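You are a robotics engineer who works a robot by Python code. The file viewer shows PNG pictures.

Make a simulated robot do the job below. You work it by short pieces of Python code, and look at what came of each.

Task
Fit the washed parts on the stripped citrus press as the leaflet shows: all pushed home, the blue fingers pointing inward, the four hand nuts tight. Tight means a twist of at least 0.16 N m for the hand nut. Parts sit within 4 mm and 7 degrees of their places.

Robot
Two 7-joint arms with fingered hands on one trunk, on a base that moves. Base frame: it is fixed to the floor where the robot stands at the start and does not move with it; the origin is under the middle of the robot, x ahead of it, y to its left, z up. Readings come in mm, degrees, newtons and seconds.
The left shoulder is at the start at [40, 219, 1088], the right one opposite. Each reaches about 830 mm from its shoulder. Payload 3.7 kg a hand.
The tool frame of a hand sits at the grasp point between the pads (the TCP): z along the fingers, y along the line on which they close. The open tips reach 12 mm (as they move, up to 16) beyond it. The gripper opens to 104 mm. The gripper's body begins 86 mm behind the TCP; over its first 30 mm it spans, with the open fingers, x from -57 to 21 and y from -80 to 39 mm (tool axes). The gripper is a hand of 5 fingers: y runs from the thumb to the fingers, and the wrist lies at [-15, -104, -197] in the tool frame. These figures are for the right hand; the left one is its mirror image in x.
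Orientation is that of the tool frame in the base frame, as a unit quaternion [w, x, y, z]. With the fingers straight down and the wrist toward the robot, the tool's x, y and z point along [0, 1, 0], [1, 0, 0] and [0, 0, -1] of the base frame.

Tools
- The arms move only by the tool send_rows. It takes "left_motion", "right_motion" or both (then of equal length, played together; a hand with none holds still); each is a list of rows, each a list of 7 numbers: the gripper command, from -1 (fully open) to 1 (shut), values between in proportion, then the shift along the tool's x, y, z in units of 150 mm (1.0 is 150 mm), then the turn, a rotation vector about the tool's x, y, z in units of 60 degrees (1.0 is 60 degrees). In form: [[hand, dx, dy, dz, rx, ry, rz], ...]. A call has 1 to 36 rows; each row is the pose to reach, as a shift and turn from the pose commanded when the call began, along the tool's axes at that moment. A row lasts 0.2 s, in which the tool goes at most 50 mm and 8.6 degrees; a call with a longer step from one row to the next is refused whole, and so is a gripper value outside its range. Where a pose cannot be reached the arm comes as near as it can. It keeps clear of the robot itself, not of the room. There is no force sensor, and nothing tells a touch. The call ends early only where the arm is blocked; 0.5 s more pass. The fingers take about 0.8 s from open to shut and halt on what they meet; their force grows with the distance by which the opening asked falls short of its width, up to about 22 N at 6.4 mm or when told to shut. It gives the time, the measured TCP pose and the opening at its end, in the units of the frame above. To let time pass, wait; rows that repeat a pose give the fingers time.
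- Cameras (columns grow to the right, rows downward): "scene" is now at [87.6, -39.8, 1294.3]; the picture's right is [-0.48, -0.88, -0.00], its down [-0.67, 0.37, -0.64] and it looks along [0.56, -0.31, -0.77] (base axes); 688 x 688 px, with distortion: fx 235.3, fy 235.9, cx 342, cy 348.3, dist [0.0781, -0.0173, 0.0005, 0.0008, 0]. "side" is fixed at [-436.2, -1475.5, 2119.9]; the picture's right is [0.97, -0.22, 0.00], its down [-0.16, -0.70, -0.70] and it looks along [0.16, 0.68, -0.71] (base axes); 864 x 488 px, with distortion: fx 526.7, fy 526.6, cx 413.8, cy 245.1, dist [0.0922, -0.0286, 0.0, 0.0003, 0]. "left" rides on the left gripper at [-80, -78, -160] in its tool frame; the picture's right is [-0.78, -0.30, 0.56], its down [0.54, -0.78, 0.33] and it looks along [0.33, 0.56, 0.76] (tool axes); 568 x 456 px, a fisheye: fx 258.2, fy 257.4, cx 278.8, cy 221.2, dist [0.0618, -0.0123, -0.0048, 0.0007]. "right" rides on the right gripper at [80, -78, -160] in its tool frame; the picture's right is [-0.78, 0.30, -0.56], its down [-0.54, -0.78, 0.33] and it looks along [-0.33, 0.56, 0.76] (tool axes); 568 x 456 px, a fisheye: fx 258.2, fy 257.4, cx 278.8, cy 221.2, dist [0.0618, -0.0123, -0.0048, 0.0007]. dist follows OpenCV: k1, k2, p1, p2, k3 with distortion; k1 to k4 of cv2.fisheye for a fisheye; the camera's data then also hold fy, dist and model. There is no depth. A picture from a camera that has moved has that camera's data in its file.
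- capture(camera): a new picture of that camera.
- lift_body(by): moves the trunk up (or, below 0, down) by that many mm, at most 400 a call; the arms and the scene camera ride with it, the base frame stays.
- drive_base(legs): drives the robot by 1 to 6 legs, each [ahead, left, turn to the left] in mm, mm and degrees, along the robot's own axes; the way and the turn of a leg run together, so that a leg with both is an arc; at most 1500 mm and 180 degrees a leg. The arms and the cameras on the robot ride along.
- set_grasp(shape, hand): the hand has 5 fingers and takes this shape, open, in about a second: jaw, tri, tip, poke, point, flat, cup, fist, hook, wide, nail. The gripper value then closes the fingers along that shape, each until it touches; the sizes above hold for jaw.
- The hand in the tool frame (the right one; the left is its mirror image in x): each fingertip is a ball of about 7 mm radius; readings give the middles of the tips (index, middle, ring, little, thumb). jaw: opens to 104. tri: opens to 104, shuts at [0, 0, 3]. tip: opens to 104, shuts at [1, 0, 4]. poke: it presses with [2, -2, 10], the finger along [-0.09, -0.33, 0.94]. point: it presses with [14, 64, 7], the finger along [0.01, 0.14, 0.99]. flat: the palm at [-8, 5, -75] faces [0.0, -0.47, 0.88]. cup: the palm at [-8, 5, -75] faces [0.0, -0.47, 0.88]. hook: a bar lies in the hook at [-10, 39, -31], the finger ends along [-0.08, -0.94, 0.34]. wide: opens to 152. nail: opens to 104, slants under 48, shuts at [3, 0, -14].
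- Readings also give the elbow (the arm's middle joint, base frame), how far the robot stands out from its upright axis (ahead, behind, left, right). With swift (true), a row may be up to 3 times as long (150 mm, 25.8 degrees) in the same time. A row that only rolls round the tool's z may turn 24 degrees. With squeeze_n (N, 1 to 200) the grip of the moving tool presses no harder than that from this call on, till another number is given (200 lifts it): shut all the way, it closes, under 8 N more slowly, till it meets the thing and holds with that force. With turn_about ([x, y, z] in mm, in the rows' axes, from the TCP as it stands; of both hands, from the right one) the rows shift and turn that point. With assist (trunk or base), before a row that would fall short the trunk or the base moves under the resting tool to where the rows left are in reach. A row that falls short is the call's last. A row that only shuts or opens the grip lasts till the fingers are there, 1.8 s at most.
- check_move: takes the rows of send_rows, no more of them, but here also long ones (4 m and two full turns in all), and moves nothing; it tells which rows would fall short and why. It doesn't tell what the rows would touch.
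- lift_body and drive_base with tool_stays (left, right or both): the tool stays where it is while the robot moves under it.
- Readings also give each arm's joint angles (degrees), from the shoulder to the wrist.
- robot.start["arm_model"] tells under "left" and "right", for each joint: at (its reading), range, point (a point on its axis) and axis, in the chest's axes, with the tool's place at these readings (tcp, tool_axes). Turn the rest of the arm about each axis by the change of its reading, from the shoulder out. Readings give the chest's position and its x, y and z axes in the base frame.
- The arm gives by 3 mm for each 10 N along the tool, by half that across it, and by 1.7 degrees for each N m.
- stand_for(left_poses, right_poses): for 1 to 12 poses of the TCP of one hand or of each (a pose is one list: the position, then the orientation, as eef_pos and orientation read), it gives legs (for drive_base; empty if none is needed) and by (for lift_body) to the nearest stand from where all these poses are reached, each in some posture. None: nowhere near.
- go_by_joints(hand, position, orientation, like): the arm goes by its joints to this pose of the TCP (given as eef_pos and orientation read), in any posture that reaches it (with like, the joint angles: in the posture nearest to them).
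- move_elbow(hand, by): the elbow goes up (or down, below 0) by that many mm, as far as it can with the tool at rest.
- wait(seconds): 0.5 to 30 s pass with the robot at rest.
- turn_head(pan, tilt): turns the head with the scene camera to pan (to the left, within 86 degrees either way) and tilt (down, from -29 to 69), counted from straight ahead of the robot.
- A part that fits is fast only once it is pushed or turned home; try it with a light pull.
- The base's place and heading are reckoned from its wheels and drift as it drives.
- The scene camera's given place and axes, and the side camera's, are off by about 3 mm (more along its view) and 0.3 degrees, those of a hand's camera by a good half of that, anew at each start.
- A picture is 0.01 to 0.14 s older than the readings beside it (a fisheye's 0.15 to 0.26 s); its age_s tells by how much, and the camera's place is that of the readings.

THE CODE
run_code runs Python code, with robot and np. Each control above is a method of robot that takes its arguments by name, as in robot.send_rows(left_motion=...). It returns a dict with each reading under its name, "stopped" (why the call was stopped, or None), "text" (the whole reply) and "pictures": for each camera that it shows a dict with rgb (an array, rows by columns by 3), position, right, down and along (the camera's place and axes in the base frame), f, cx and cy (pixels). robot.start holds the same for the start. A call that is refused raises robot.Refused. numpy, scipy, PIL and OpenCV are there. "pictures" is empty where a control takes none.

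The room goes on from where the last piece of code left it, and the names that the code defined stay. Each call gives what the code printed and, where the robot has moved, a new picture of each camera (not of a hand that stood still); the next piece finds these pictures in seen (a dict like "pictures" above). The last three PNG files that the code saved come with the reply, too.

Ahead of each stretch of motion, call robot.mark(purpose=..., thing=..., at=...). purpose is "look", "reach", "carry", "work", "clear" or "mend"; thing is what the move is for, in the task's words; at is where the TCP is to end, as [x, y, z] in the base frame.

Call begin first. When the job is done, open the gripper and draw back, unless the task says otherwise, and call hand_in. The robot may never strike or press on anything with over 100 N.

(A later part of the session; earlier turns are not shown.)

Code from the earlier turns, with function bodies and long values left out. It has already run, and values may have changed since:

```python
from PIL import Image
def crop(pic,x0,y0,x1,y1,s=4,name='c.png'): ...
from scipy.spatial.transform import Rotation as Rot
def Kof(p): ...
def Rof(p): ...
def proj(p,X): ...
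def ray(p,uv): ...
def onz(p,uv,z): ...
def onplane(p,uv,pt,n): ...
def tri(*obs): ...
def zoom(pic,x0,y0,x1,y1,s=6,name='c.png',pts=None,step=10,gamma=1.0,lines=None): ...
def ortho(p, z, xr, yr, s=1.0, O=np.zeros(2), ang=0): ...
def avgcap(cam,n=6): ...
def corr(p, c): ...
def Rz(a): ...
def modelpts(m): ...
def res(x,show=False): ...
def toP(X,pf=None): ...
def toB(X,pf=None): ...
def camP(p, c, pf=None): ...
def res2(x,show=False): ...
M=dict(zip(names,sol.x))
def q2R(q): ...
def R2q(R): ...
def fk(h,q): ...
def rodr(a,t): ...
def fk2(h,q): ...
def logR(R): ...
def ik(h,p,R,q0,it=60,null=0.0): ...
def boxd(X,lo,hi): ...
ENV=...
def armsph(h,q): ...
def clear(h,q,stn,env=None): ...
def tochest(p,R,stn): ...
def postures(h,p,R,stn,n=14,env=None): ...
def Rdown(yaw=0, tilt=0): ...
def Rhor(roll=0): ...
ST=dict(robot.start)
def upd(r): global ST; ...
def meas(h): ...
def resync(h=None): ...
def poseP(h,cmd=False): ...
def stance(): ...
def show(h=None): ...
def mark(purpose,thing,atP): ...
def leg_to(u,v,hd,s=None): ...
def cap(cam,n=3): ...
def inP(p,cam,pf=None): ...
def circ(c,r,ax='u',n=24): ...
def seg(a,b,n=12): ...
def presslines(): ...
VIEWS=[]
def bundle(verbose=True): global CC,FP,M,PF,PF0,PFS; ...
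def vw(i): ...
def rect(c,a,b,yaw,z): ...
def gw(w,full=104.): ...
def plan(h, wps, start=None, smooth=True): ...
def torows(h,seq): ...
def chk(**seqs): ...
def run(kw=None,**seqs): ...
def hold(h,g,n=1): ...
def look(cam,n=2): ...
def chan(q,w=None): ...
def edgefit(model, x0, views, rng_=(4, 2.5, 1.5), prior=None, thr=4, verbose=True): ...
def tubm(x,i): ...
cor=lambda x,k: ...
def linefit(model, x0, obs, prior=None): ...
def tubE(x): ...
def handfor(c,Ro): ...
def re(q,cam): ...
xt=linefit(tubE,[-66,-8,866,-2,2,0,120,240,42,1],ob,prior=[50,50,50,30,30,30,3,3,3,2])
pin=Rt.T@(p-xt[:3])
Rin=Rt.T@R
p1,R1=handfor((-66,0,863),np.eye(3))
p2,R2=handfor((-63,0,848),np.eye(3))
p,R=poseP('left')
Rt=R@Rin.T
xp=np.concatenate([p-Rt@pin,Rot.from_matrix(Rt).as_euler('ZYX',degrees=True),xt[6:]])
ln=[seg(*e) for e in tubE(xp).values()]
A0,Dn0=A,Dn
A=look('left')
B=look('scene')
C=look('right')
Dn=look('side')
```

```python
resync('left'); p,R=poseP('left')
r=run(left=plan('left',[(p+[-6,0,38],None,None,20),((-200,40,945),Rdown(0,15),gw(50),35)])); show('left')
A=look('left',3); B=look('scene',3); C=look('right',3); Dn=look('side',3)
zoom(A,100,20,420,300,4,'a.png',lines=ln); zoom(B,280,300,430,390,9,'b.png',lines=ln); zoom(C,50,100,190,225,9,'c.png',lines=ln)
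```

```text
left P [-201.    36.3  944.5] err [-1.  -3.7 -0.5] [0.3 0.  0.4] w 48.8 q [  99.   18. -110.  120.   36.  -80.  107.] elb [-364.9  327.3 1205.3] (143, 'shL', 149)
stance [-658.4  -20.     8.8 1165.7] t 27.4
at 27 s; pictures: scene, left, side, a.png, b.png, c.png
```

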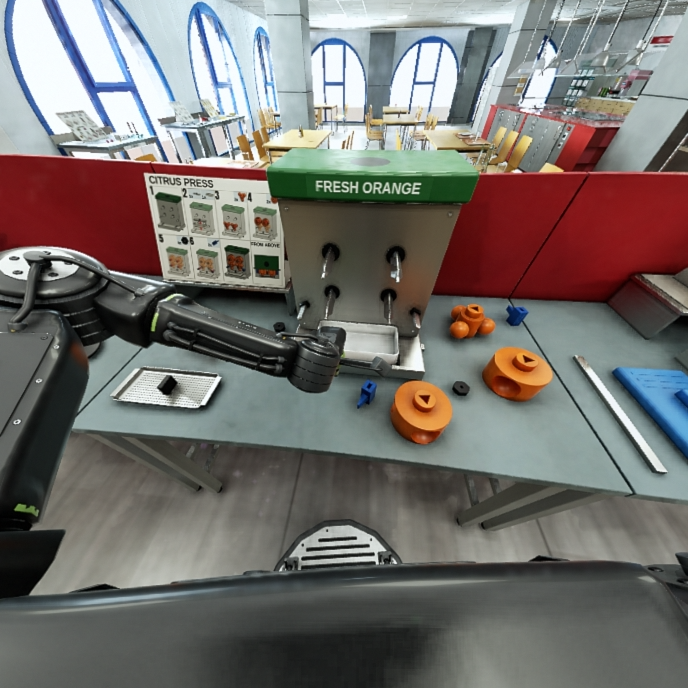

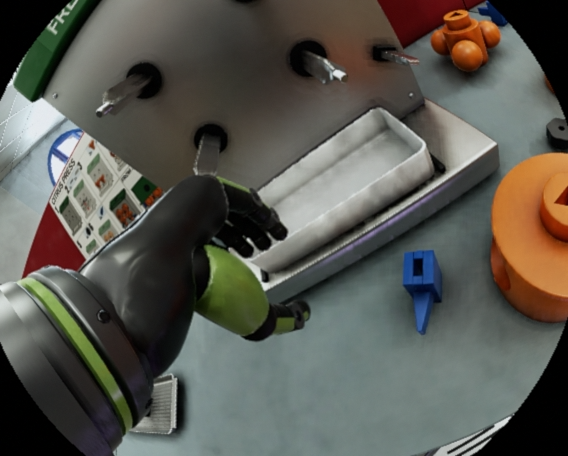

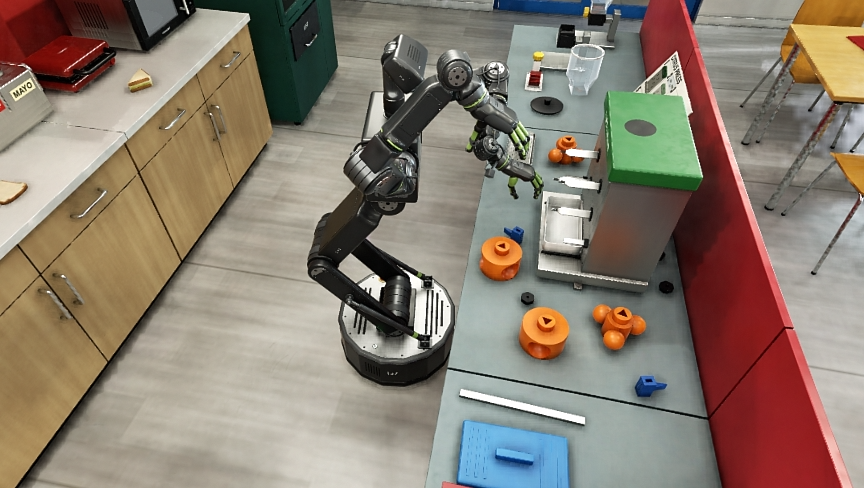

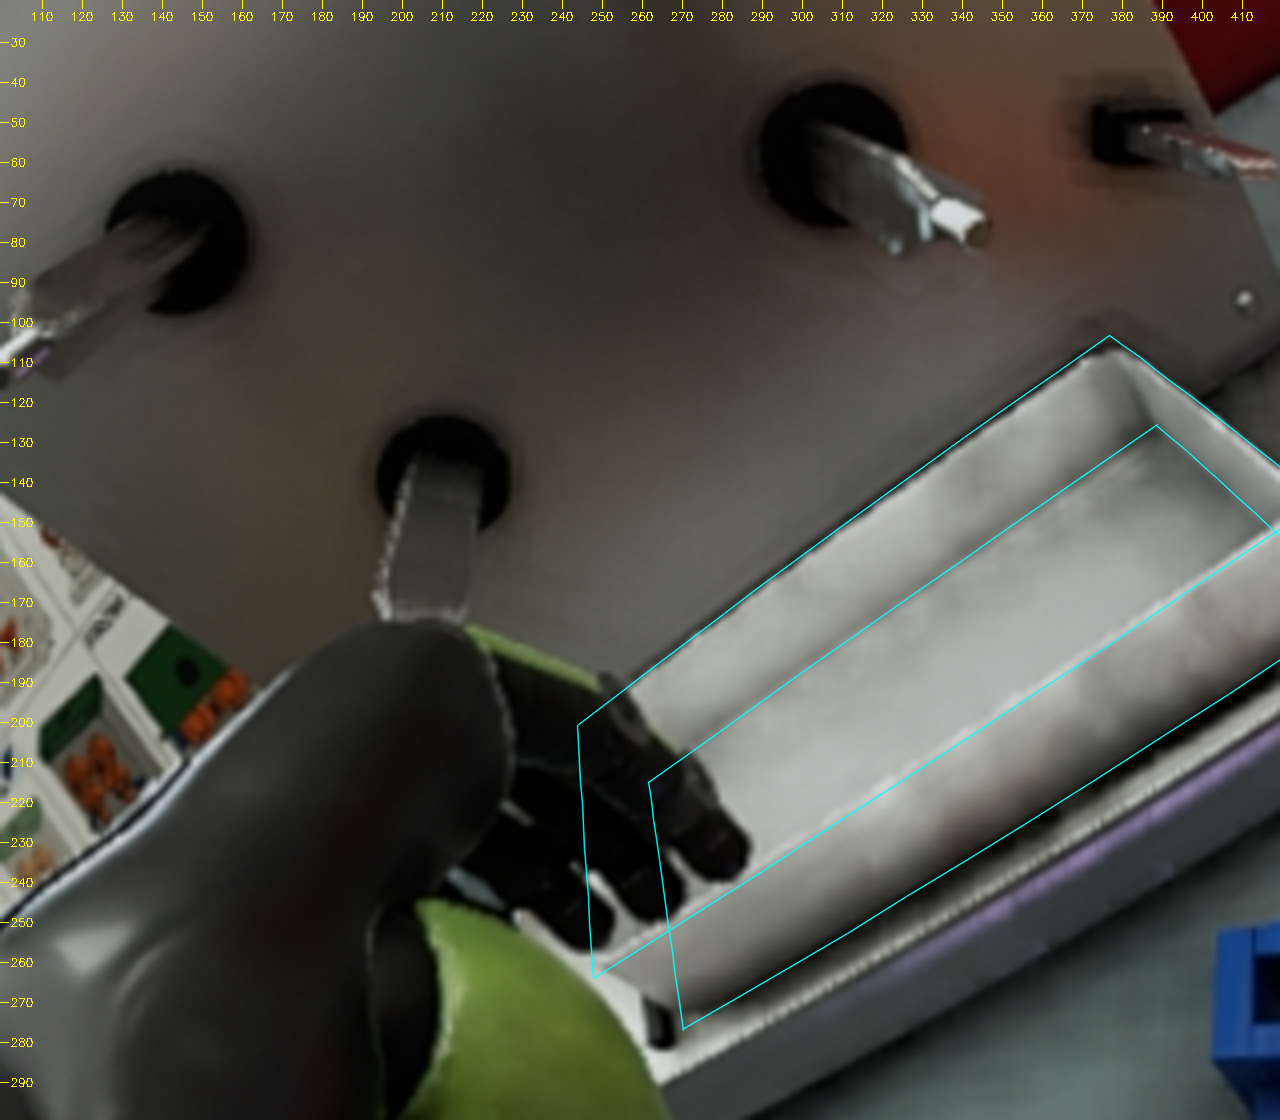

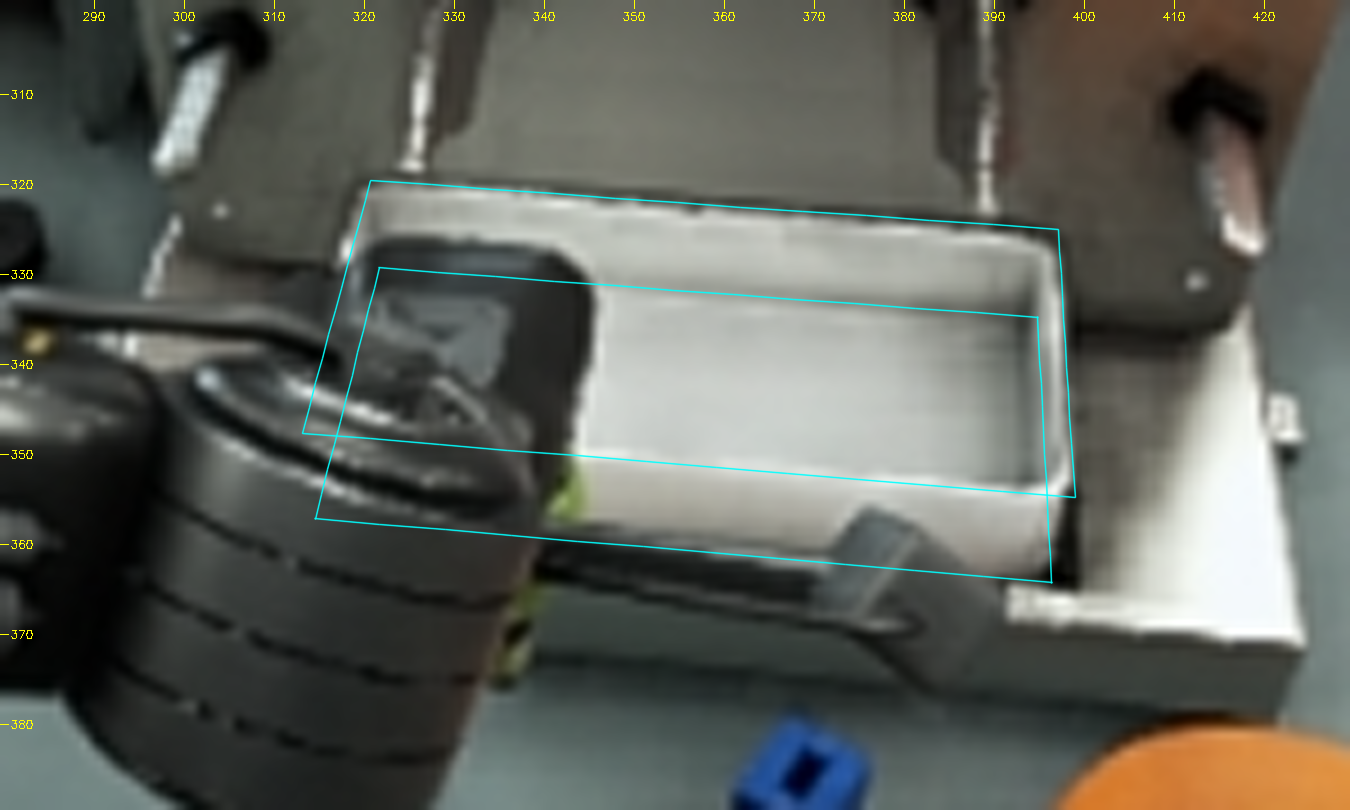

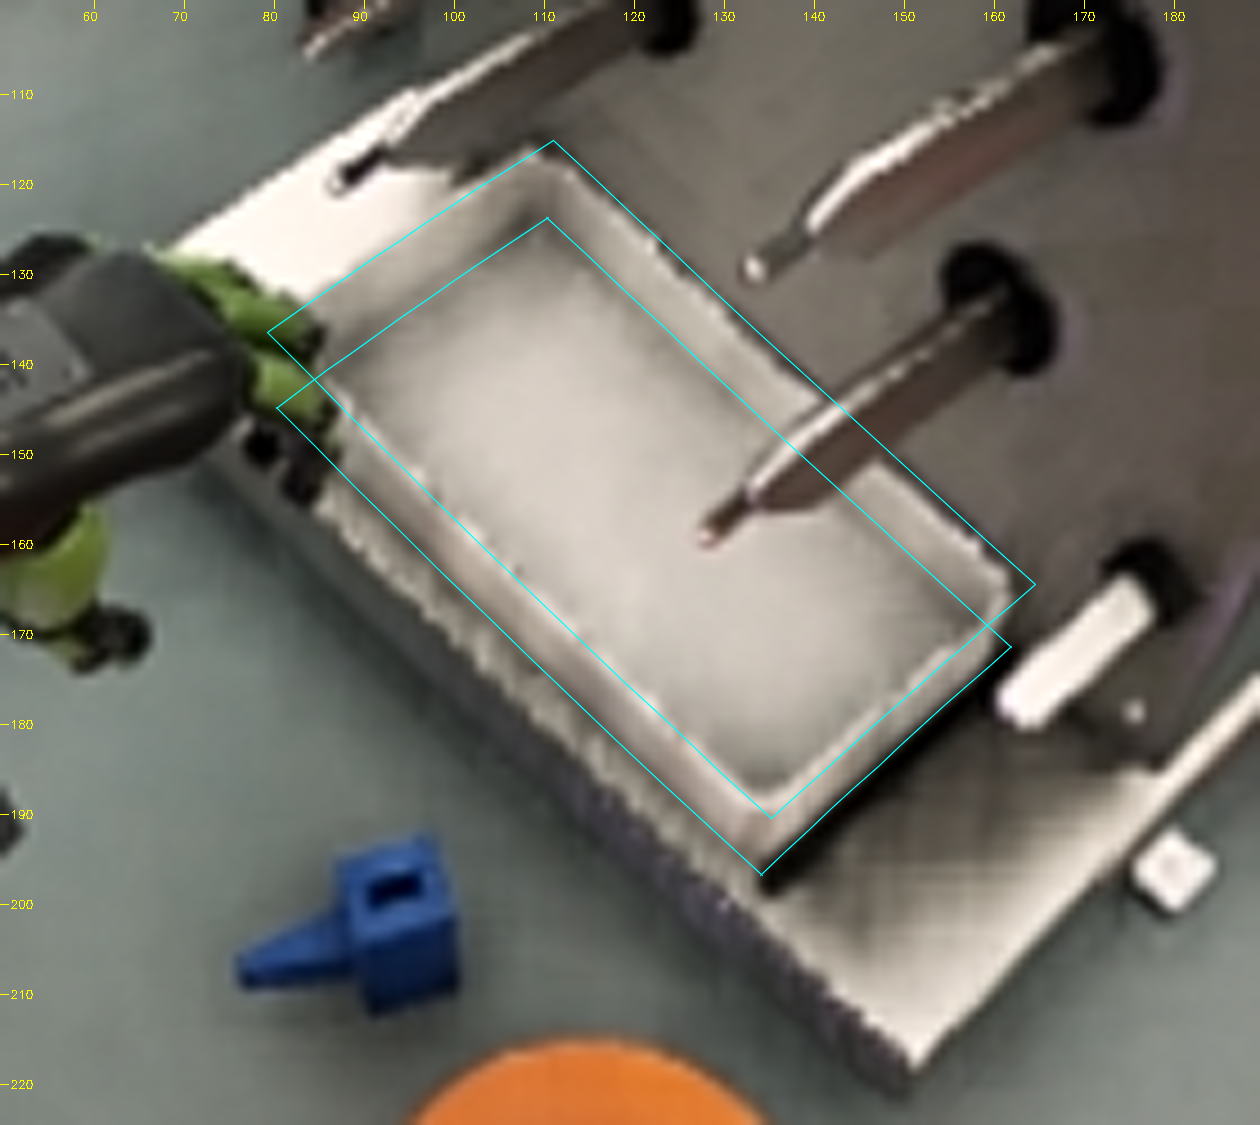

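```python
VIEWS.append(('left',A['raw'],2,{'LRt':(343.7,77.3),'LRr':(307.8,58),'ULr':(143.7,80),'LLr':(210.3,139.5),'pegRt':(413.7,61.2)}))
VIEWS.append(('right',C['raw'],2,{'baseFR':(151.1,218.2),'URr':(170.8,104.7),'LRr':(160.3,133.9),'URt':(133.2,129.5),'LRt':(127.9,159),'tabR':(179.5,196.4)}))
bundle()
A,B,C,Dn=re(A,'left'),re(B,'scene'),re(C,'right'),re(Dn,'side')
def rimm(x,i):
    Rm=Rot.from_euler('ZYX',x[3:6],degrees=True).as_matrix(); a,b=x[6]/2,x[7]/2; T=lambda P:P@Rm.T+x[:3]
    return [(T(seg((a,b-15,0),(a,-b+15,0),24)),1),(T(seg((a-14,-b,0),(-a+14,-b,0),12)),1),(T(seg((-a,-b+15,0),(-a,b-15,0),24)),1),(T(seg((-a+14,b,0),(a-14,b,0),12)),1)]
sel=[[0,1,3],[0,1,3],[0,1,3],[0,1,3],[0,1,3],[0,3]]
Vs=[vw(0),vw(2),vw(4),vw(1),vw(6),vw(3)]; sel=[[0,1,3],[0,1,2,3],[0,1,3],[0,2,3],[0,3],[0]]
x0_=edgefit(lambda x,i:[rimm(x,i)[k] for k in sel[i]],[-244,181,842,7,0,0,120,240],[(q,None) for q in Vs],prior=[9,9,9,3,.01,.01,5,5])
Vs=[A,A0:=re(A0,'left'),B,C,Dn]; sel=[[0,1],[0,1],[0,1],[0],[0]]
x1_=edgefit(lambda x,i:[rimm(x,i)[k] for k in sel[i]],[-61,0,892,0,0,0,x0_[6],x0_[7]],[(q,None) for q in Vs],prior=[9,9,9,3,3,3,.01,.01])
print('counter',onplane(Dn,(642,292.8),(0,-M['wb'],0),(0,1,0)),onplane(Dn,(537.3,276.5),(0,-M['wb'],0),(0,1,0)))
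zoom(A,360,80,520,200,8,'a.png',lines=[l for l,_ in rimm(x1_,0)]+presslines())
```

```text
0 scene b1 [0.2 1.1]
{'a': 78.3, 'zU': 1111.9, 'zL': 999.4, 'ut': -118.2, 'ub': -131.6, 'wb': 198.9, 'zb': 846.8, 'ubb': 200.8, 'sv': 172.9, 'sz': 1200.3, 'tu': 0.3, 'tv': 213.0, 'tz': 811.1, 'pu': -68.7, 'pv': 161.9, 'pz': 952.1}
{'S': [2.28, 5.0, -4.08, 0.31, -0.09, -0.44], 'R': [0.81, -1.63, 1.9, -0.02, 0.09, 0.1], 'L': [-0.59, -0.7, 1.04, -0.18, 0.02, -0.12], 'D': [-2.11, 0.42, -0.73, -0.06, -0.15, 0.11]}
[[402.97, -326.23, -24.82], [403.24, -325.6, -24.76], [402.4, -324.84, -24.73]]
{'nut1': [40.7, 278.5, 820.6], 'nut2': [-153.1, -299.2, 820.6], 'd2a': [-88.9, -435.8, 898.2], 'd2b': [-106.9, -457.6, 898.1], 'd2c': [-115.7, -430.6, 898.0], 'b2': [166.5, -548.8, 858.8], 'b1': [-221.6, -13.5, 858.8], 'rL': [-52.3, 481.2, 898.0], 'rR': [104.0, -371.5, 898.0], 'd1': [-252.8, -170.3, 898.0], 'rLb1': [-91.3, 447.6, 835.3]}
edgefit [-245.24, 181.52, 840.45, 6.99, 0.0, 0.0, 121.74, 242.18] n 287 med 0.2
edgefit [-64.21, 2.12, 897.45, -1.31, 1.67, -0.54, 121.74, 242.18] n 142 med 0.18
counter [ 196.3 -198.9  807.2] [-125.3 -198.9  808.2]
at 27 s; pictures: a.png
```

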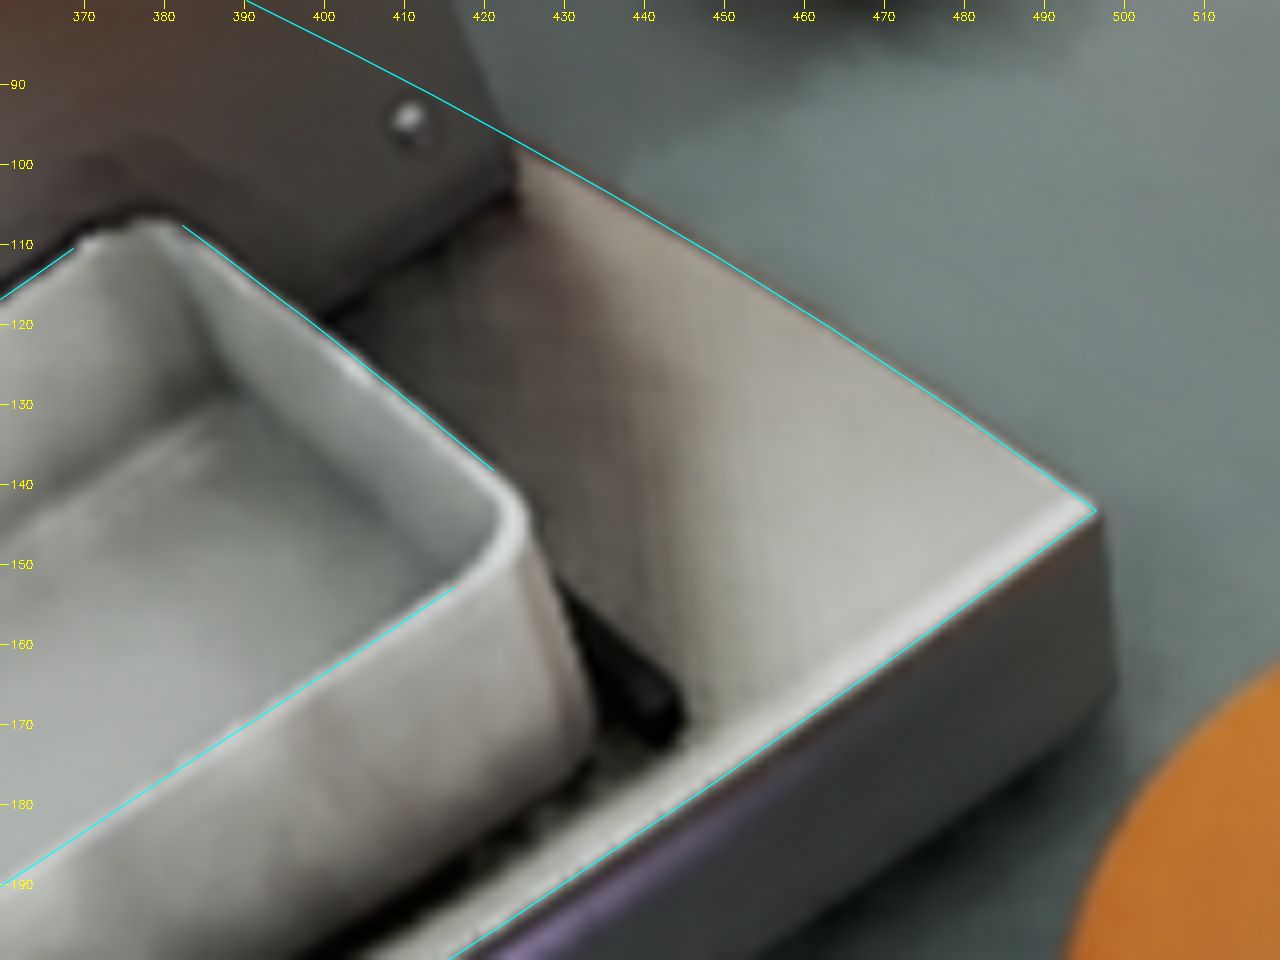

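```python
for u in(-110,-115,-120,-125):
    print(u,onplane(A,(400,163.6),(u,0,0),(1,0,0)),onplane(A,(412.5,185.3),(u,0,0),(1,0,0)))
print('plate front',onplane(A,(496.5,143.3),(M['ub'],0,0),(1,0,0)),onplane(A,(499,165.5),(M['ub'],0,0),(1,0,0)))
ims=[ortho(q,807,(-400,340),(-700,-480),1.3) for q in(vw(0),vw(3),vw(4),vw(6),vw(5))]
Image.fromarray(np.hstack(ims)).save('a.png')
c=x0_; ln0=[l for l,_ in rimm(c,0)]+[l-[0,0,c[2]-807] for l,_ in rimm(c,0)]
zoom(vw(4),220,365,340,435,10,'b.png',lines=ln0); zoom(vw(3),485,160,540,230,12,'c.png',lines=ln0)
```

```text
-110 [-110.   -87.   884.2] [-110.   -89.7  844.7]
-115 [-115.   -85.9  888.9] [-115.   -88.5  850.4]
-120 [-120.   -84.9  893.6] [-120.   -87.4  856.1]
-125 [-125.   -83.8  898.4] [-125.   -86.2  861.8]
plate front [-131.6 -198.7  847. ] [-131.6 -199.9  809.2]
at 27 s; pictures: a.png, b.png, c.png
```

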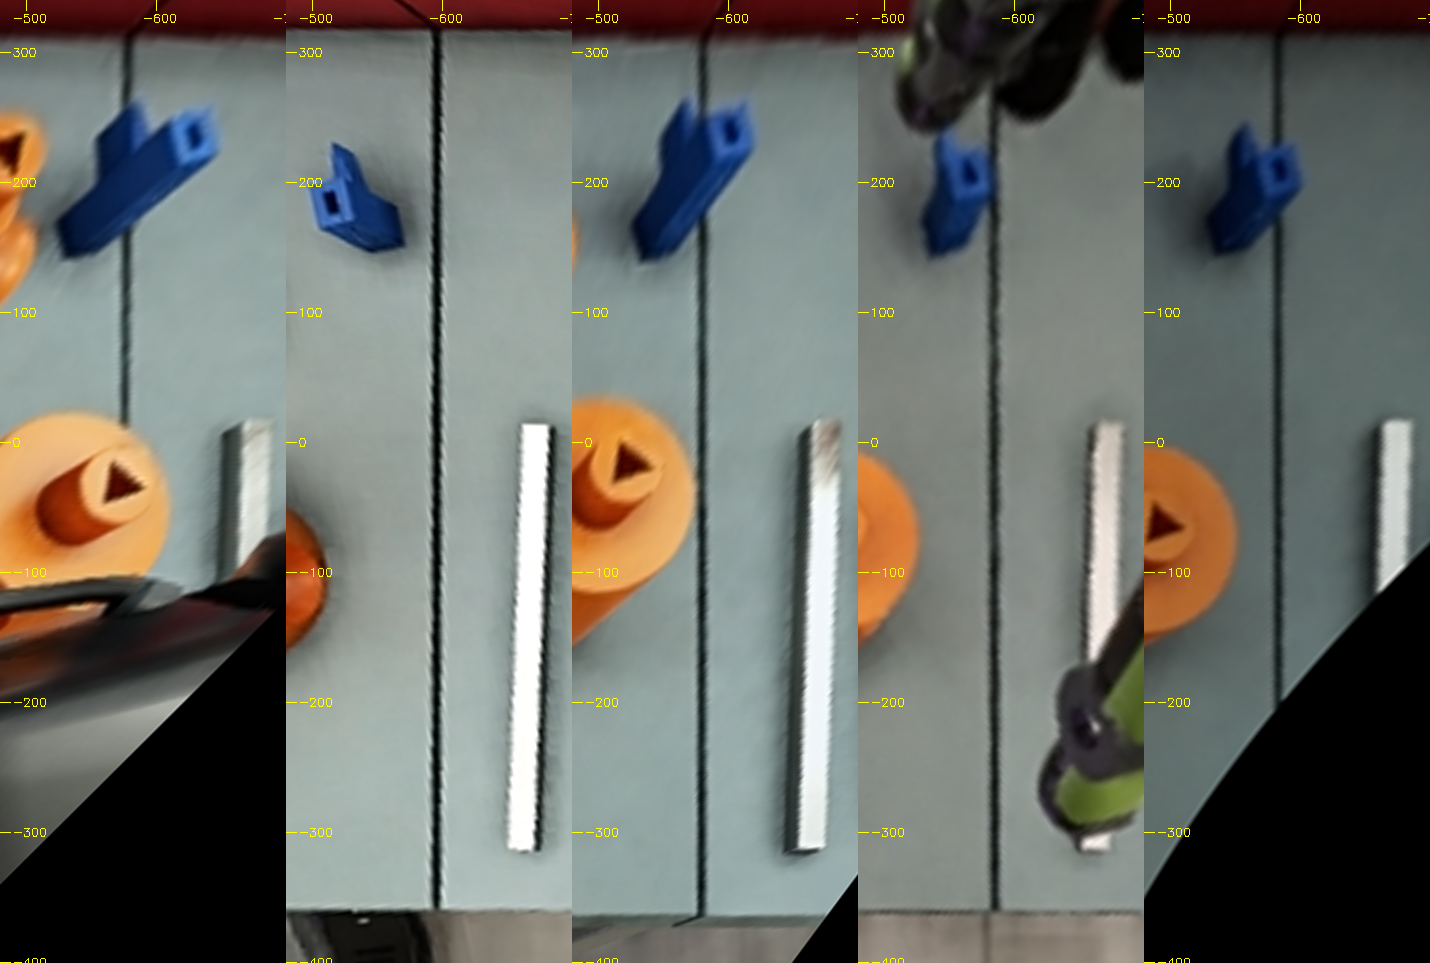

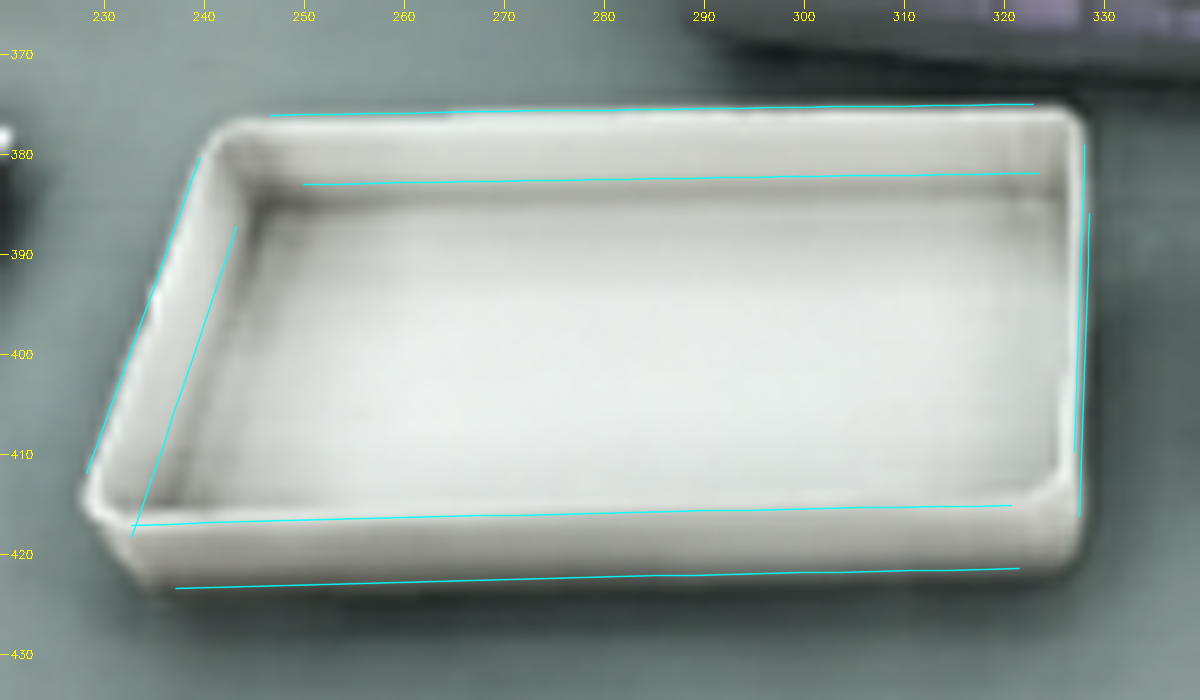

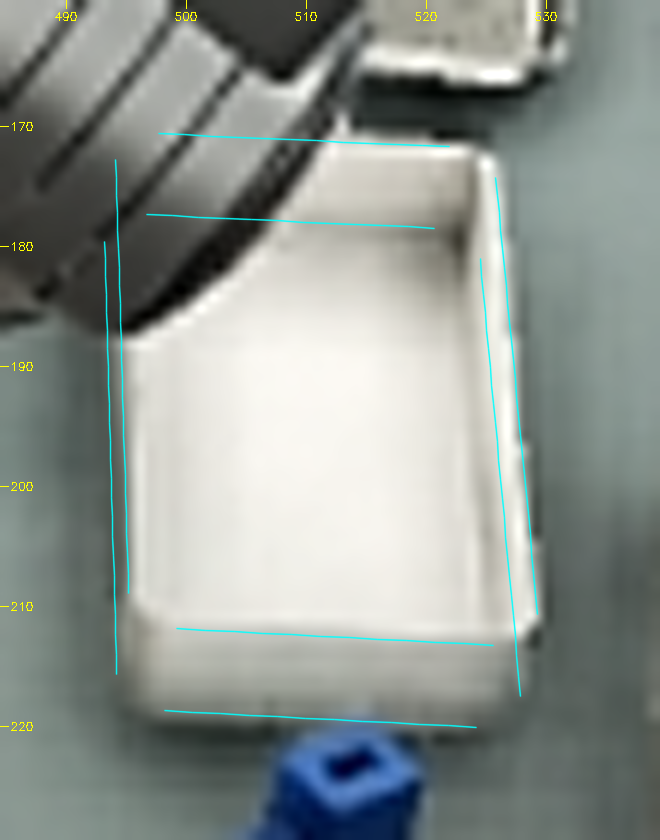

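```python
def wallm(x,i): return [(seg((x[0],-620,x[1]),(x[0],-330,x[1]),30),1 if False else 0)]
xw=edgefit(wallm,[321,799],[(vw(i),[0,.5,.5]) for i in(0,3,4,5,6)],prior=[20,20])
ob=[(A,'neart',[(400,163.6),(330,208.5),(290,236.5)]),(A,'fart',[(262,188.3),(320,143.5),(365,113)]),(A,'rightt',[(386,110),(420,137)]),(A,'nearb',[(412.5,185.3),(300,257),(280,270)]),
(B,'fart',[(330,320.5),(385,324.8)]),(B,'rightt',[(397.5,332),(398.4,349)]),(B,'neart',[(350,350.7),(388,354)]),
(Dn,'fart',[(582.2,205),(582.4,235)]),(Dn,'neart',[(544.5,226),(543.6,238)]),(Dn,'rightt',[(548,242),(560,243.7)]),(Dn,'leftt',[(560,196.8),(576,198.7)]),
(C,'fart',[(116,120.7),(134,138.7),(153,156)]),(C,'leftt',[(87,131),(98,123.2)]),(C,'neart',[(95,154.5),(125,183)]),(C,'rightt',[(142,184.5),(156,172)])]
xt=linefit(tubE,[-56,0,846.8,0,0,0,119,239,41.5,1],ob,prior=[50,50,50,30,30,30,3,3,.5,2])
zoom(Dn,520,185,600,270,12,'c.png',lines=[seg(*e) for e in tubE(xt).values()])
print('face',[onz(A,uv,846.8) for uv in[(402,117.5),(420,105.5)]],onz(B,(405,336.3),846.8),onz(C,(172,183),846.8),onz(Dn,(580.5,262),846.8))
```

```text
edgefit [320.87, 799.31] n 136 med 0.09
fit [-62.4  -2.  853.7  -0.2   0.1  -0.3 119.7 237.8  41.4   3.1] res px [-0.2 -1.6  0.   0.2 -1.1  0.2 -0.1  0.5 -0.7 -0.1  0.8 -0.2  0.2 -0.1  0.2  0.3  0.5 -0.5 -0.5  0.1  0.3 -0.3 -0.2 -0.1  0.1 -0.   0.8  0.8 -0.2  0.1  1.5
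  1.5 -0.2 -0.2]
face [array([   8.2, -147.7,  846.8]), array([   7.7, -181.8,  846.8])] [   3.7 -154.8  846.8] [  -3.4 -168.3  846.8] [   2.9 -142.3  846.8]
at 27 s; pictures: c.png
```

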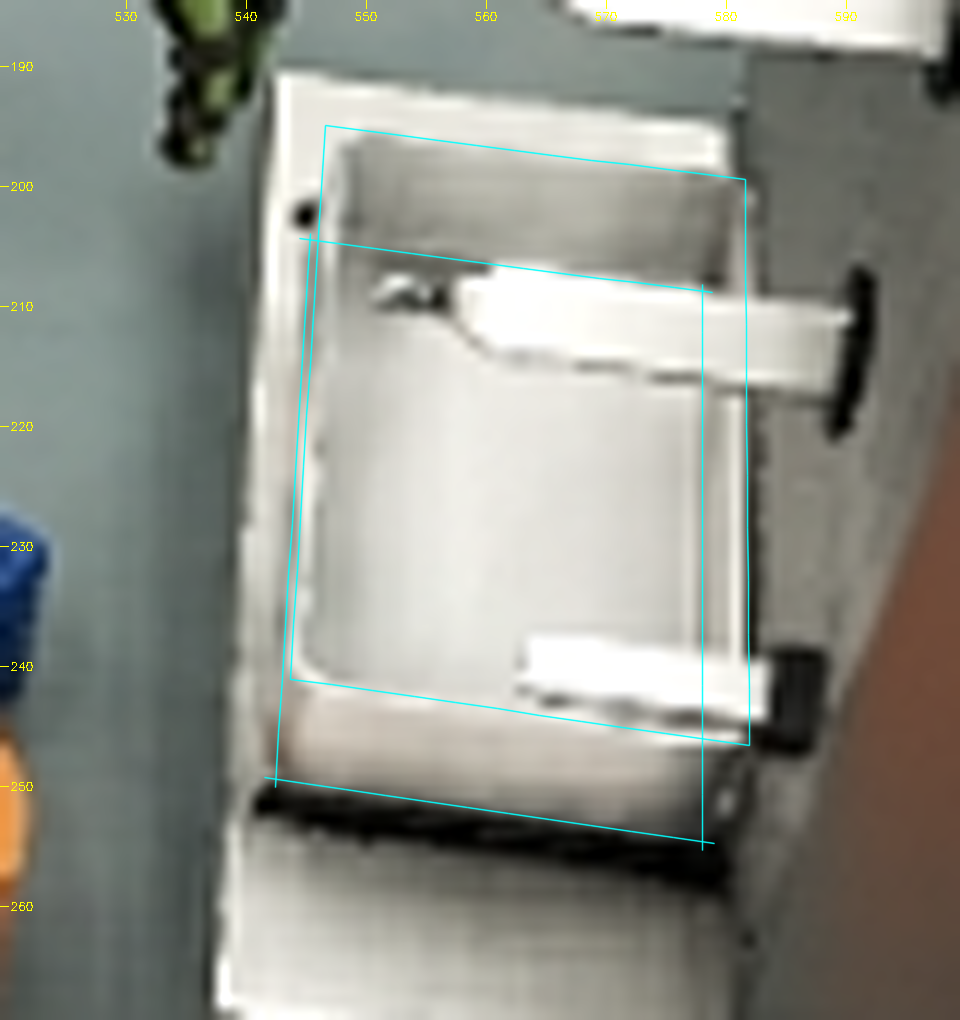

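```python
ZC=799.3
ENV['counter']=((-360,-2000,760),(321,2000,ZC)); ENV['wall']=((321,-2000,700),(355,2000,1203))
zoom(vw(0),30,410,225,500,7,'a.png',gamma=.6); zoom(B,100,355,235,420,10,'b.png',gamma=.6); zoom(vw(3),490,125,545,175,14,'c.png',gamma=.8)
```

```text
at 27 s; pictures: a.png, b.png, c.png
```

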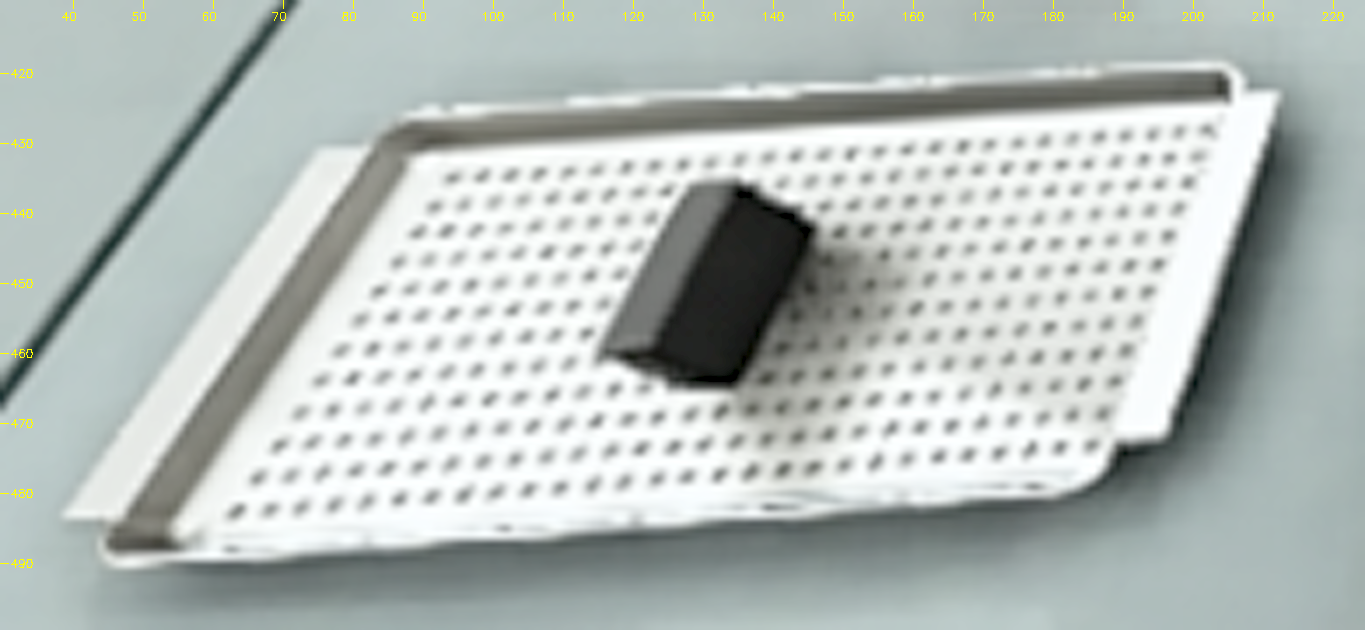

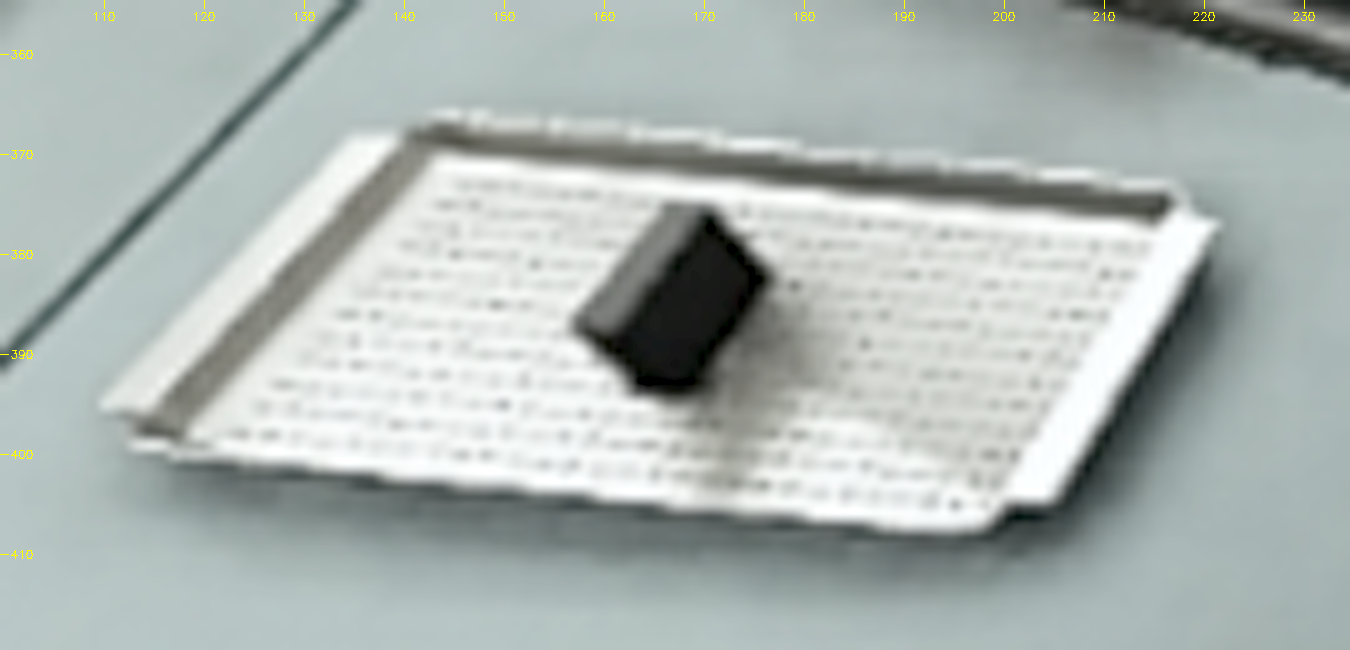

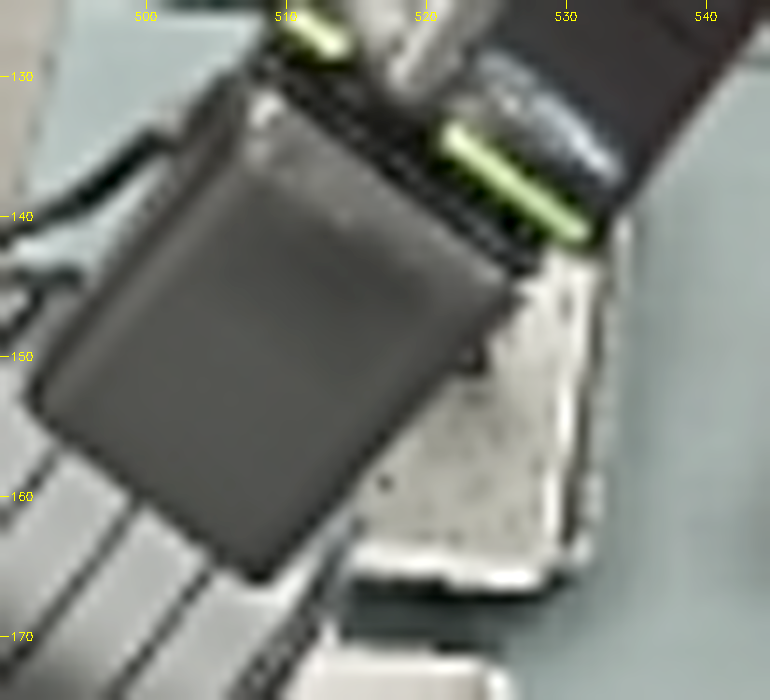

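```python
S0=vw(0)
for k,o in {'flFL':[(S0,(75,430.6)),(B,(134.3,368))],'flNL':[(S0,(38.5,483.6)),(B,(109.3,395.6))],'flFR':[(S0,(212.7,422.4)),(B,(222,376.6)),(vw(2),(328.3,318.5)),(vw(1),(27.2,169))],'flNR':[(S0,(196.3,472.3)),(B,(205,405)),(vw(2),(326.7,355.8))],
 'kFL':[(S0,(128.7,435.3)),(B,(166,375))],'kFR':[(S0,(135.3,435.3)),(B,(170.5,375.4))],'kNL':[(S0,(114.7,460)),(B,(156.5,387))],'kNR':[(S0,(122.5,459.5)),(B,(161,388))],'kbFR':[(S0,(146,442)),(B,(177,382.3))],'kbNR':[(S0,(134.7,464.6)),(B,(168.7,394.3))]}.items(): print(k,*tri(*o))
Image.fromarray(np.vstack([ortho(q,815,(-300,-150),(350,640),4) for q in(S0,B)])).save('a.png')
```

```text
flFL [-178.7  645.6  804.1] [0.7, 0.4]
flNL [-270.5  648.1  801.1] [0.0, 0.0]
flFR [-189.9  378.5  813.9] [0.4, 0.6, 0.8, 0.3]
flNR [-280.9  380.   812.8] [0.5, 0.5, 0.7]
kFL [-206.7  522.1  824.2] [0.9, 0.6]
kFR [-209.2  506.6  827.8] [0.5, 0.3]
kNL [-254.4  510.7  837.3] [0.1, 0.0]
kNR [-252.6  503.5  830.9] [0.0, 0.1]
kbFR [-212.   502.4  799. ] [0.1, 0.0]
kbNR [-253.4  499.5  801.9] [0.8, 0.5]
at 27 s; pictures: a.png
```

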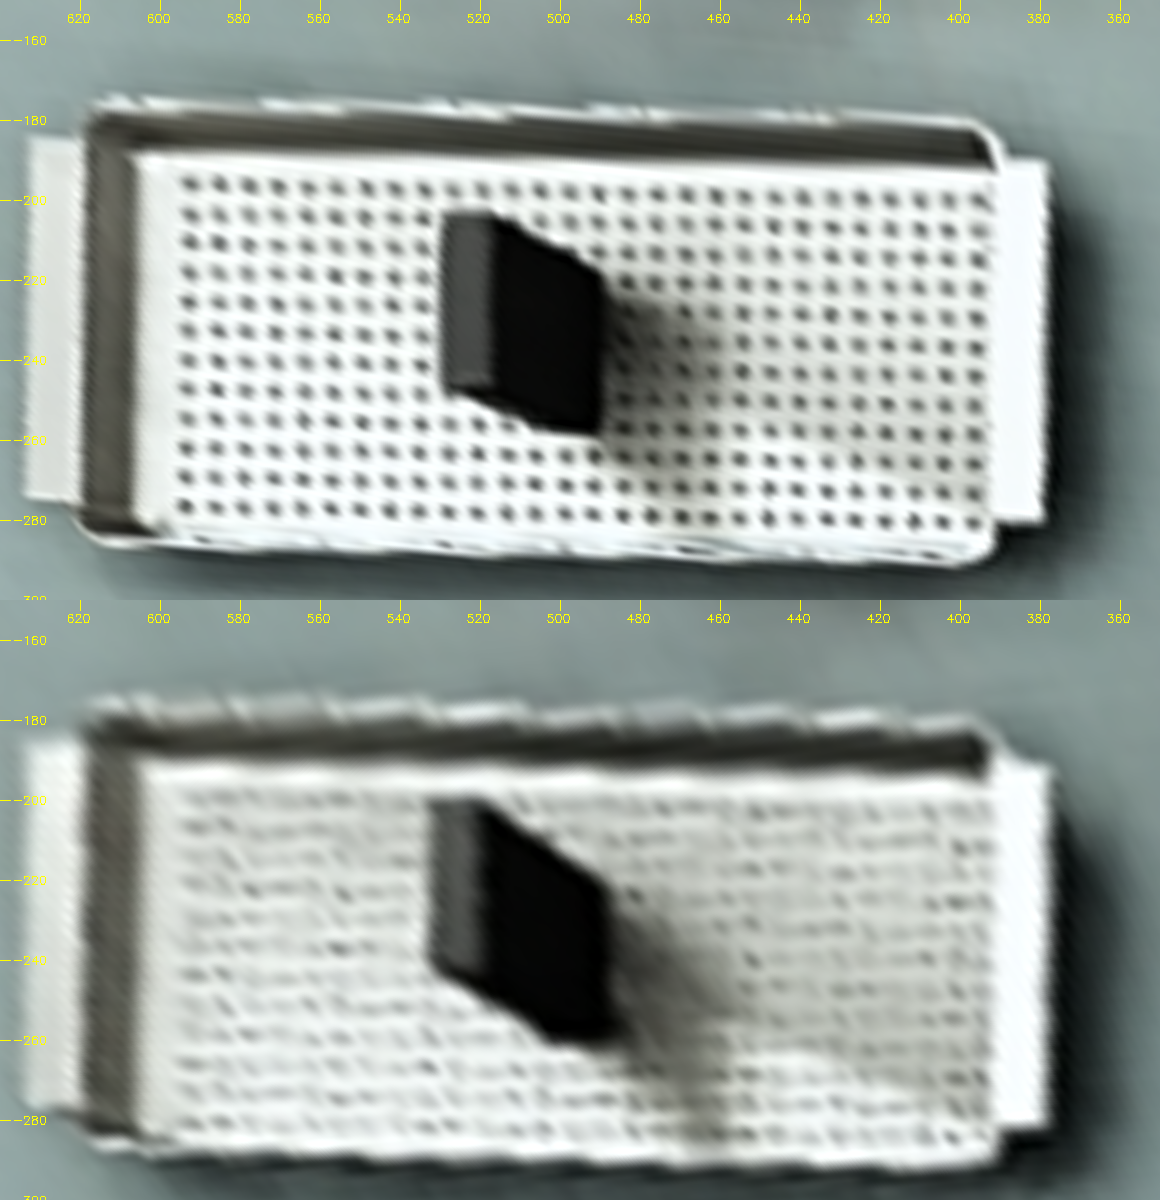

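```python
def Rx(a): return Rot.from_euler('x',a,degrees=True).as_matrix()
def Ry(a): return Rot.from_euler('y',a,degrees=True).as_matrix()
svC=np.array([-233.5,505.5]); svYaw=-1.3
Rs=Rz(svYaw)@Rx(7)@Rdown(0,7)
gp=np.array([svC[0],svC[1]-2.5,824.])
mark('reach','sieve',gp)
s=plan('left',[(gp+[0,-60,95],Rs,gw(68),45),(gp+[0,0,42],None,None,30)])
r=run(left=s); show('left')
A=look('left',3)
def box(c,d,yaw=0):
    P=np.array([[a,b,z] for z in(-.5,.5) for a,b in((.5,.5),(.5,-.5),(-.5,-.5),(-.5,.5))])*d@Rz(yaw).T+c
    return [seg(P[i],P[j],6) for i,j in((0,1),(1,2),(2,3),(3,0),(4,5),(5,6),(6,7),(7,4),(0,4),(1,5),(2,6),(3,7))]
zoom(A,180,130,480,400,4,'a.png',lines=box([*svC,818.5],[44,12,35],svYaw)+[rect(svC,110,230,svYaw,814)],gamma=.7)
```

```text
left P [-238.3  504.3  868.9] err [-4.8  1.3  2.9] [0.1 0.1 0.5] w 66.8 q [ 103.   81. -126.   99.   62.  -26.   25.] elb [-633.2  521.9 1168.2] (207, 'counter', 170)
stance [-659.2  -17.6    8.7 1163.4] t 31.1
at 31 s; pictures: scene, left, side, a.png
```

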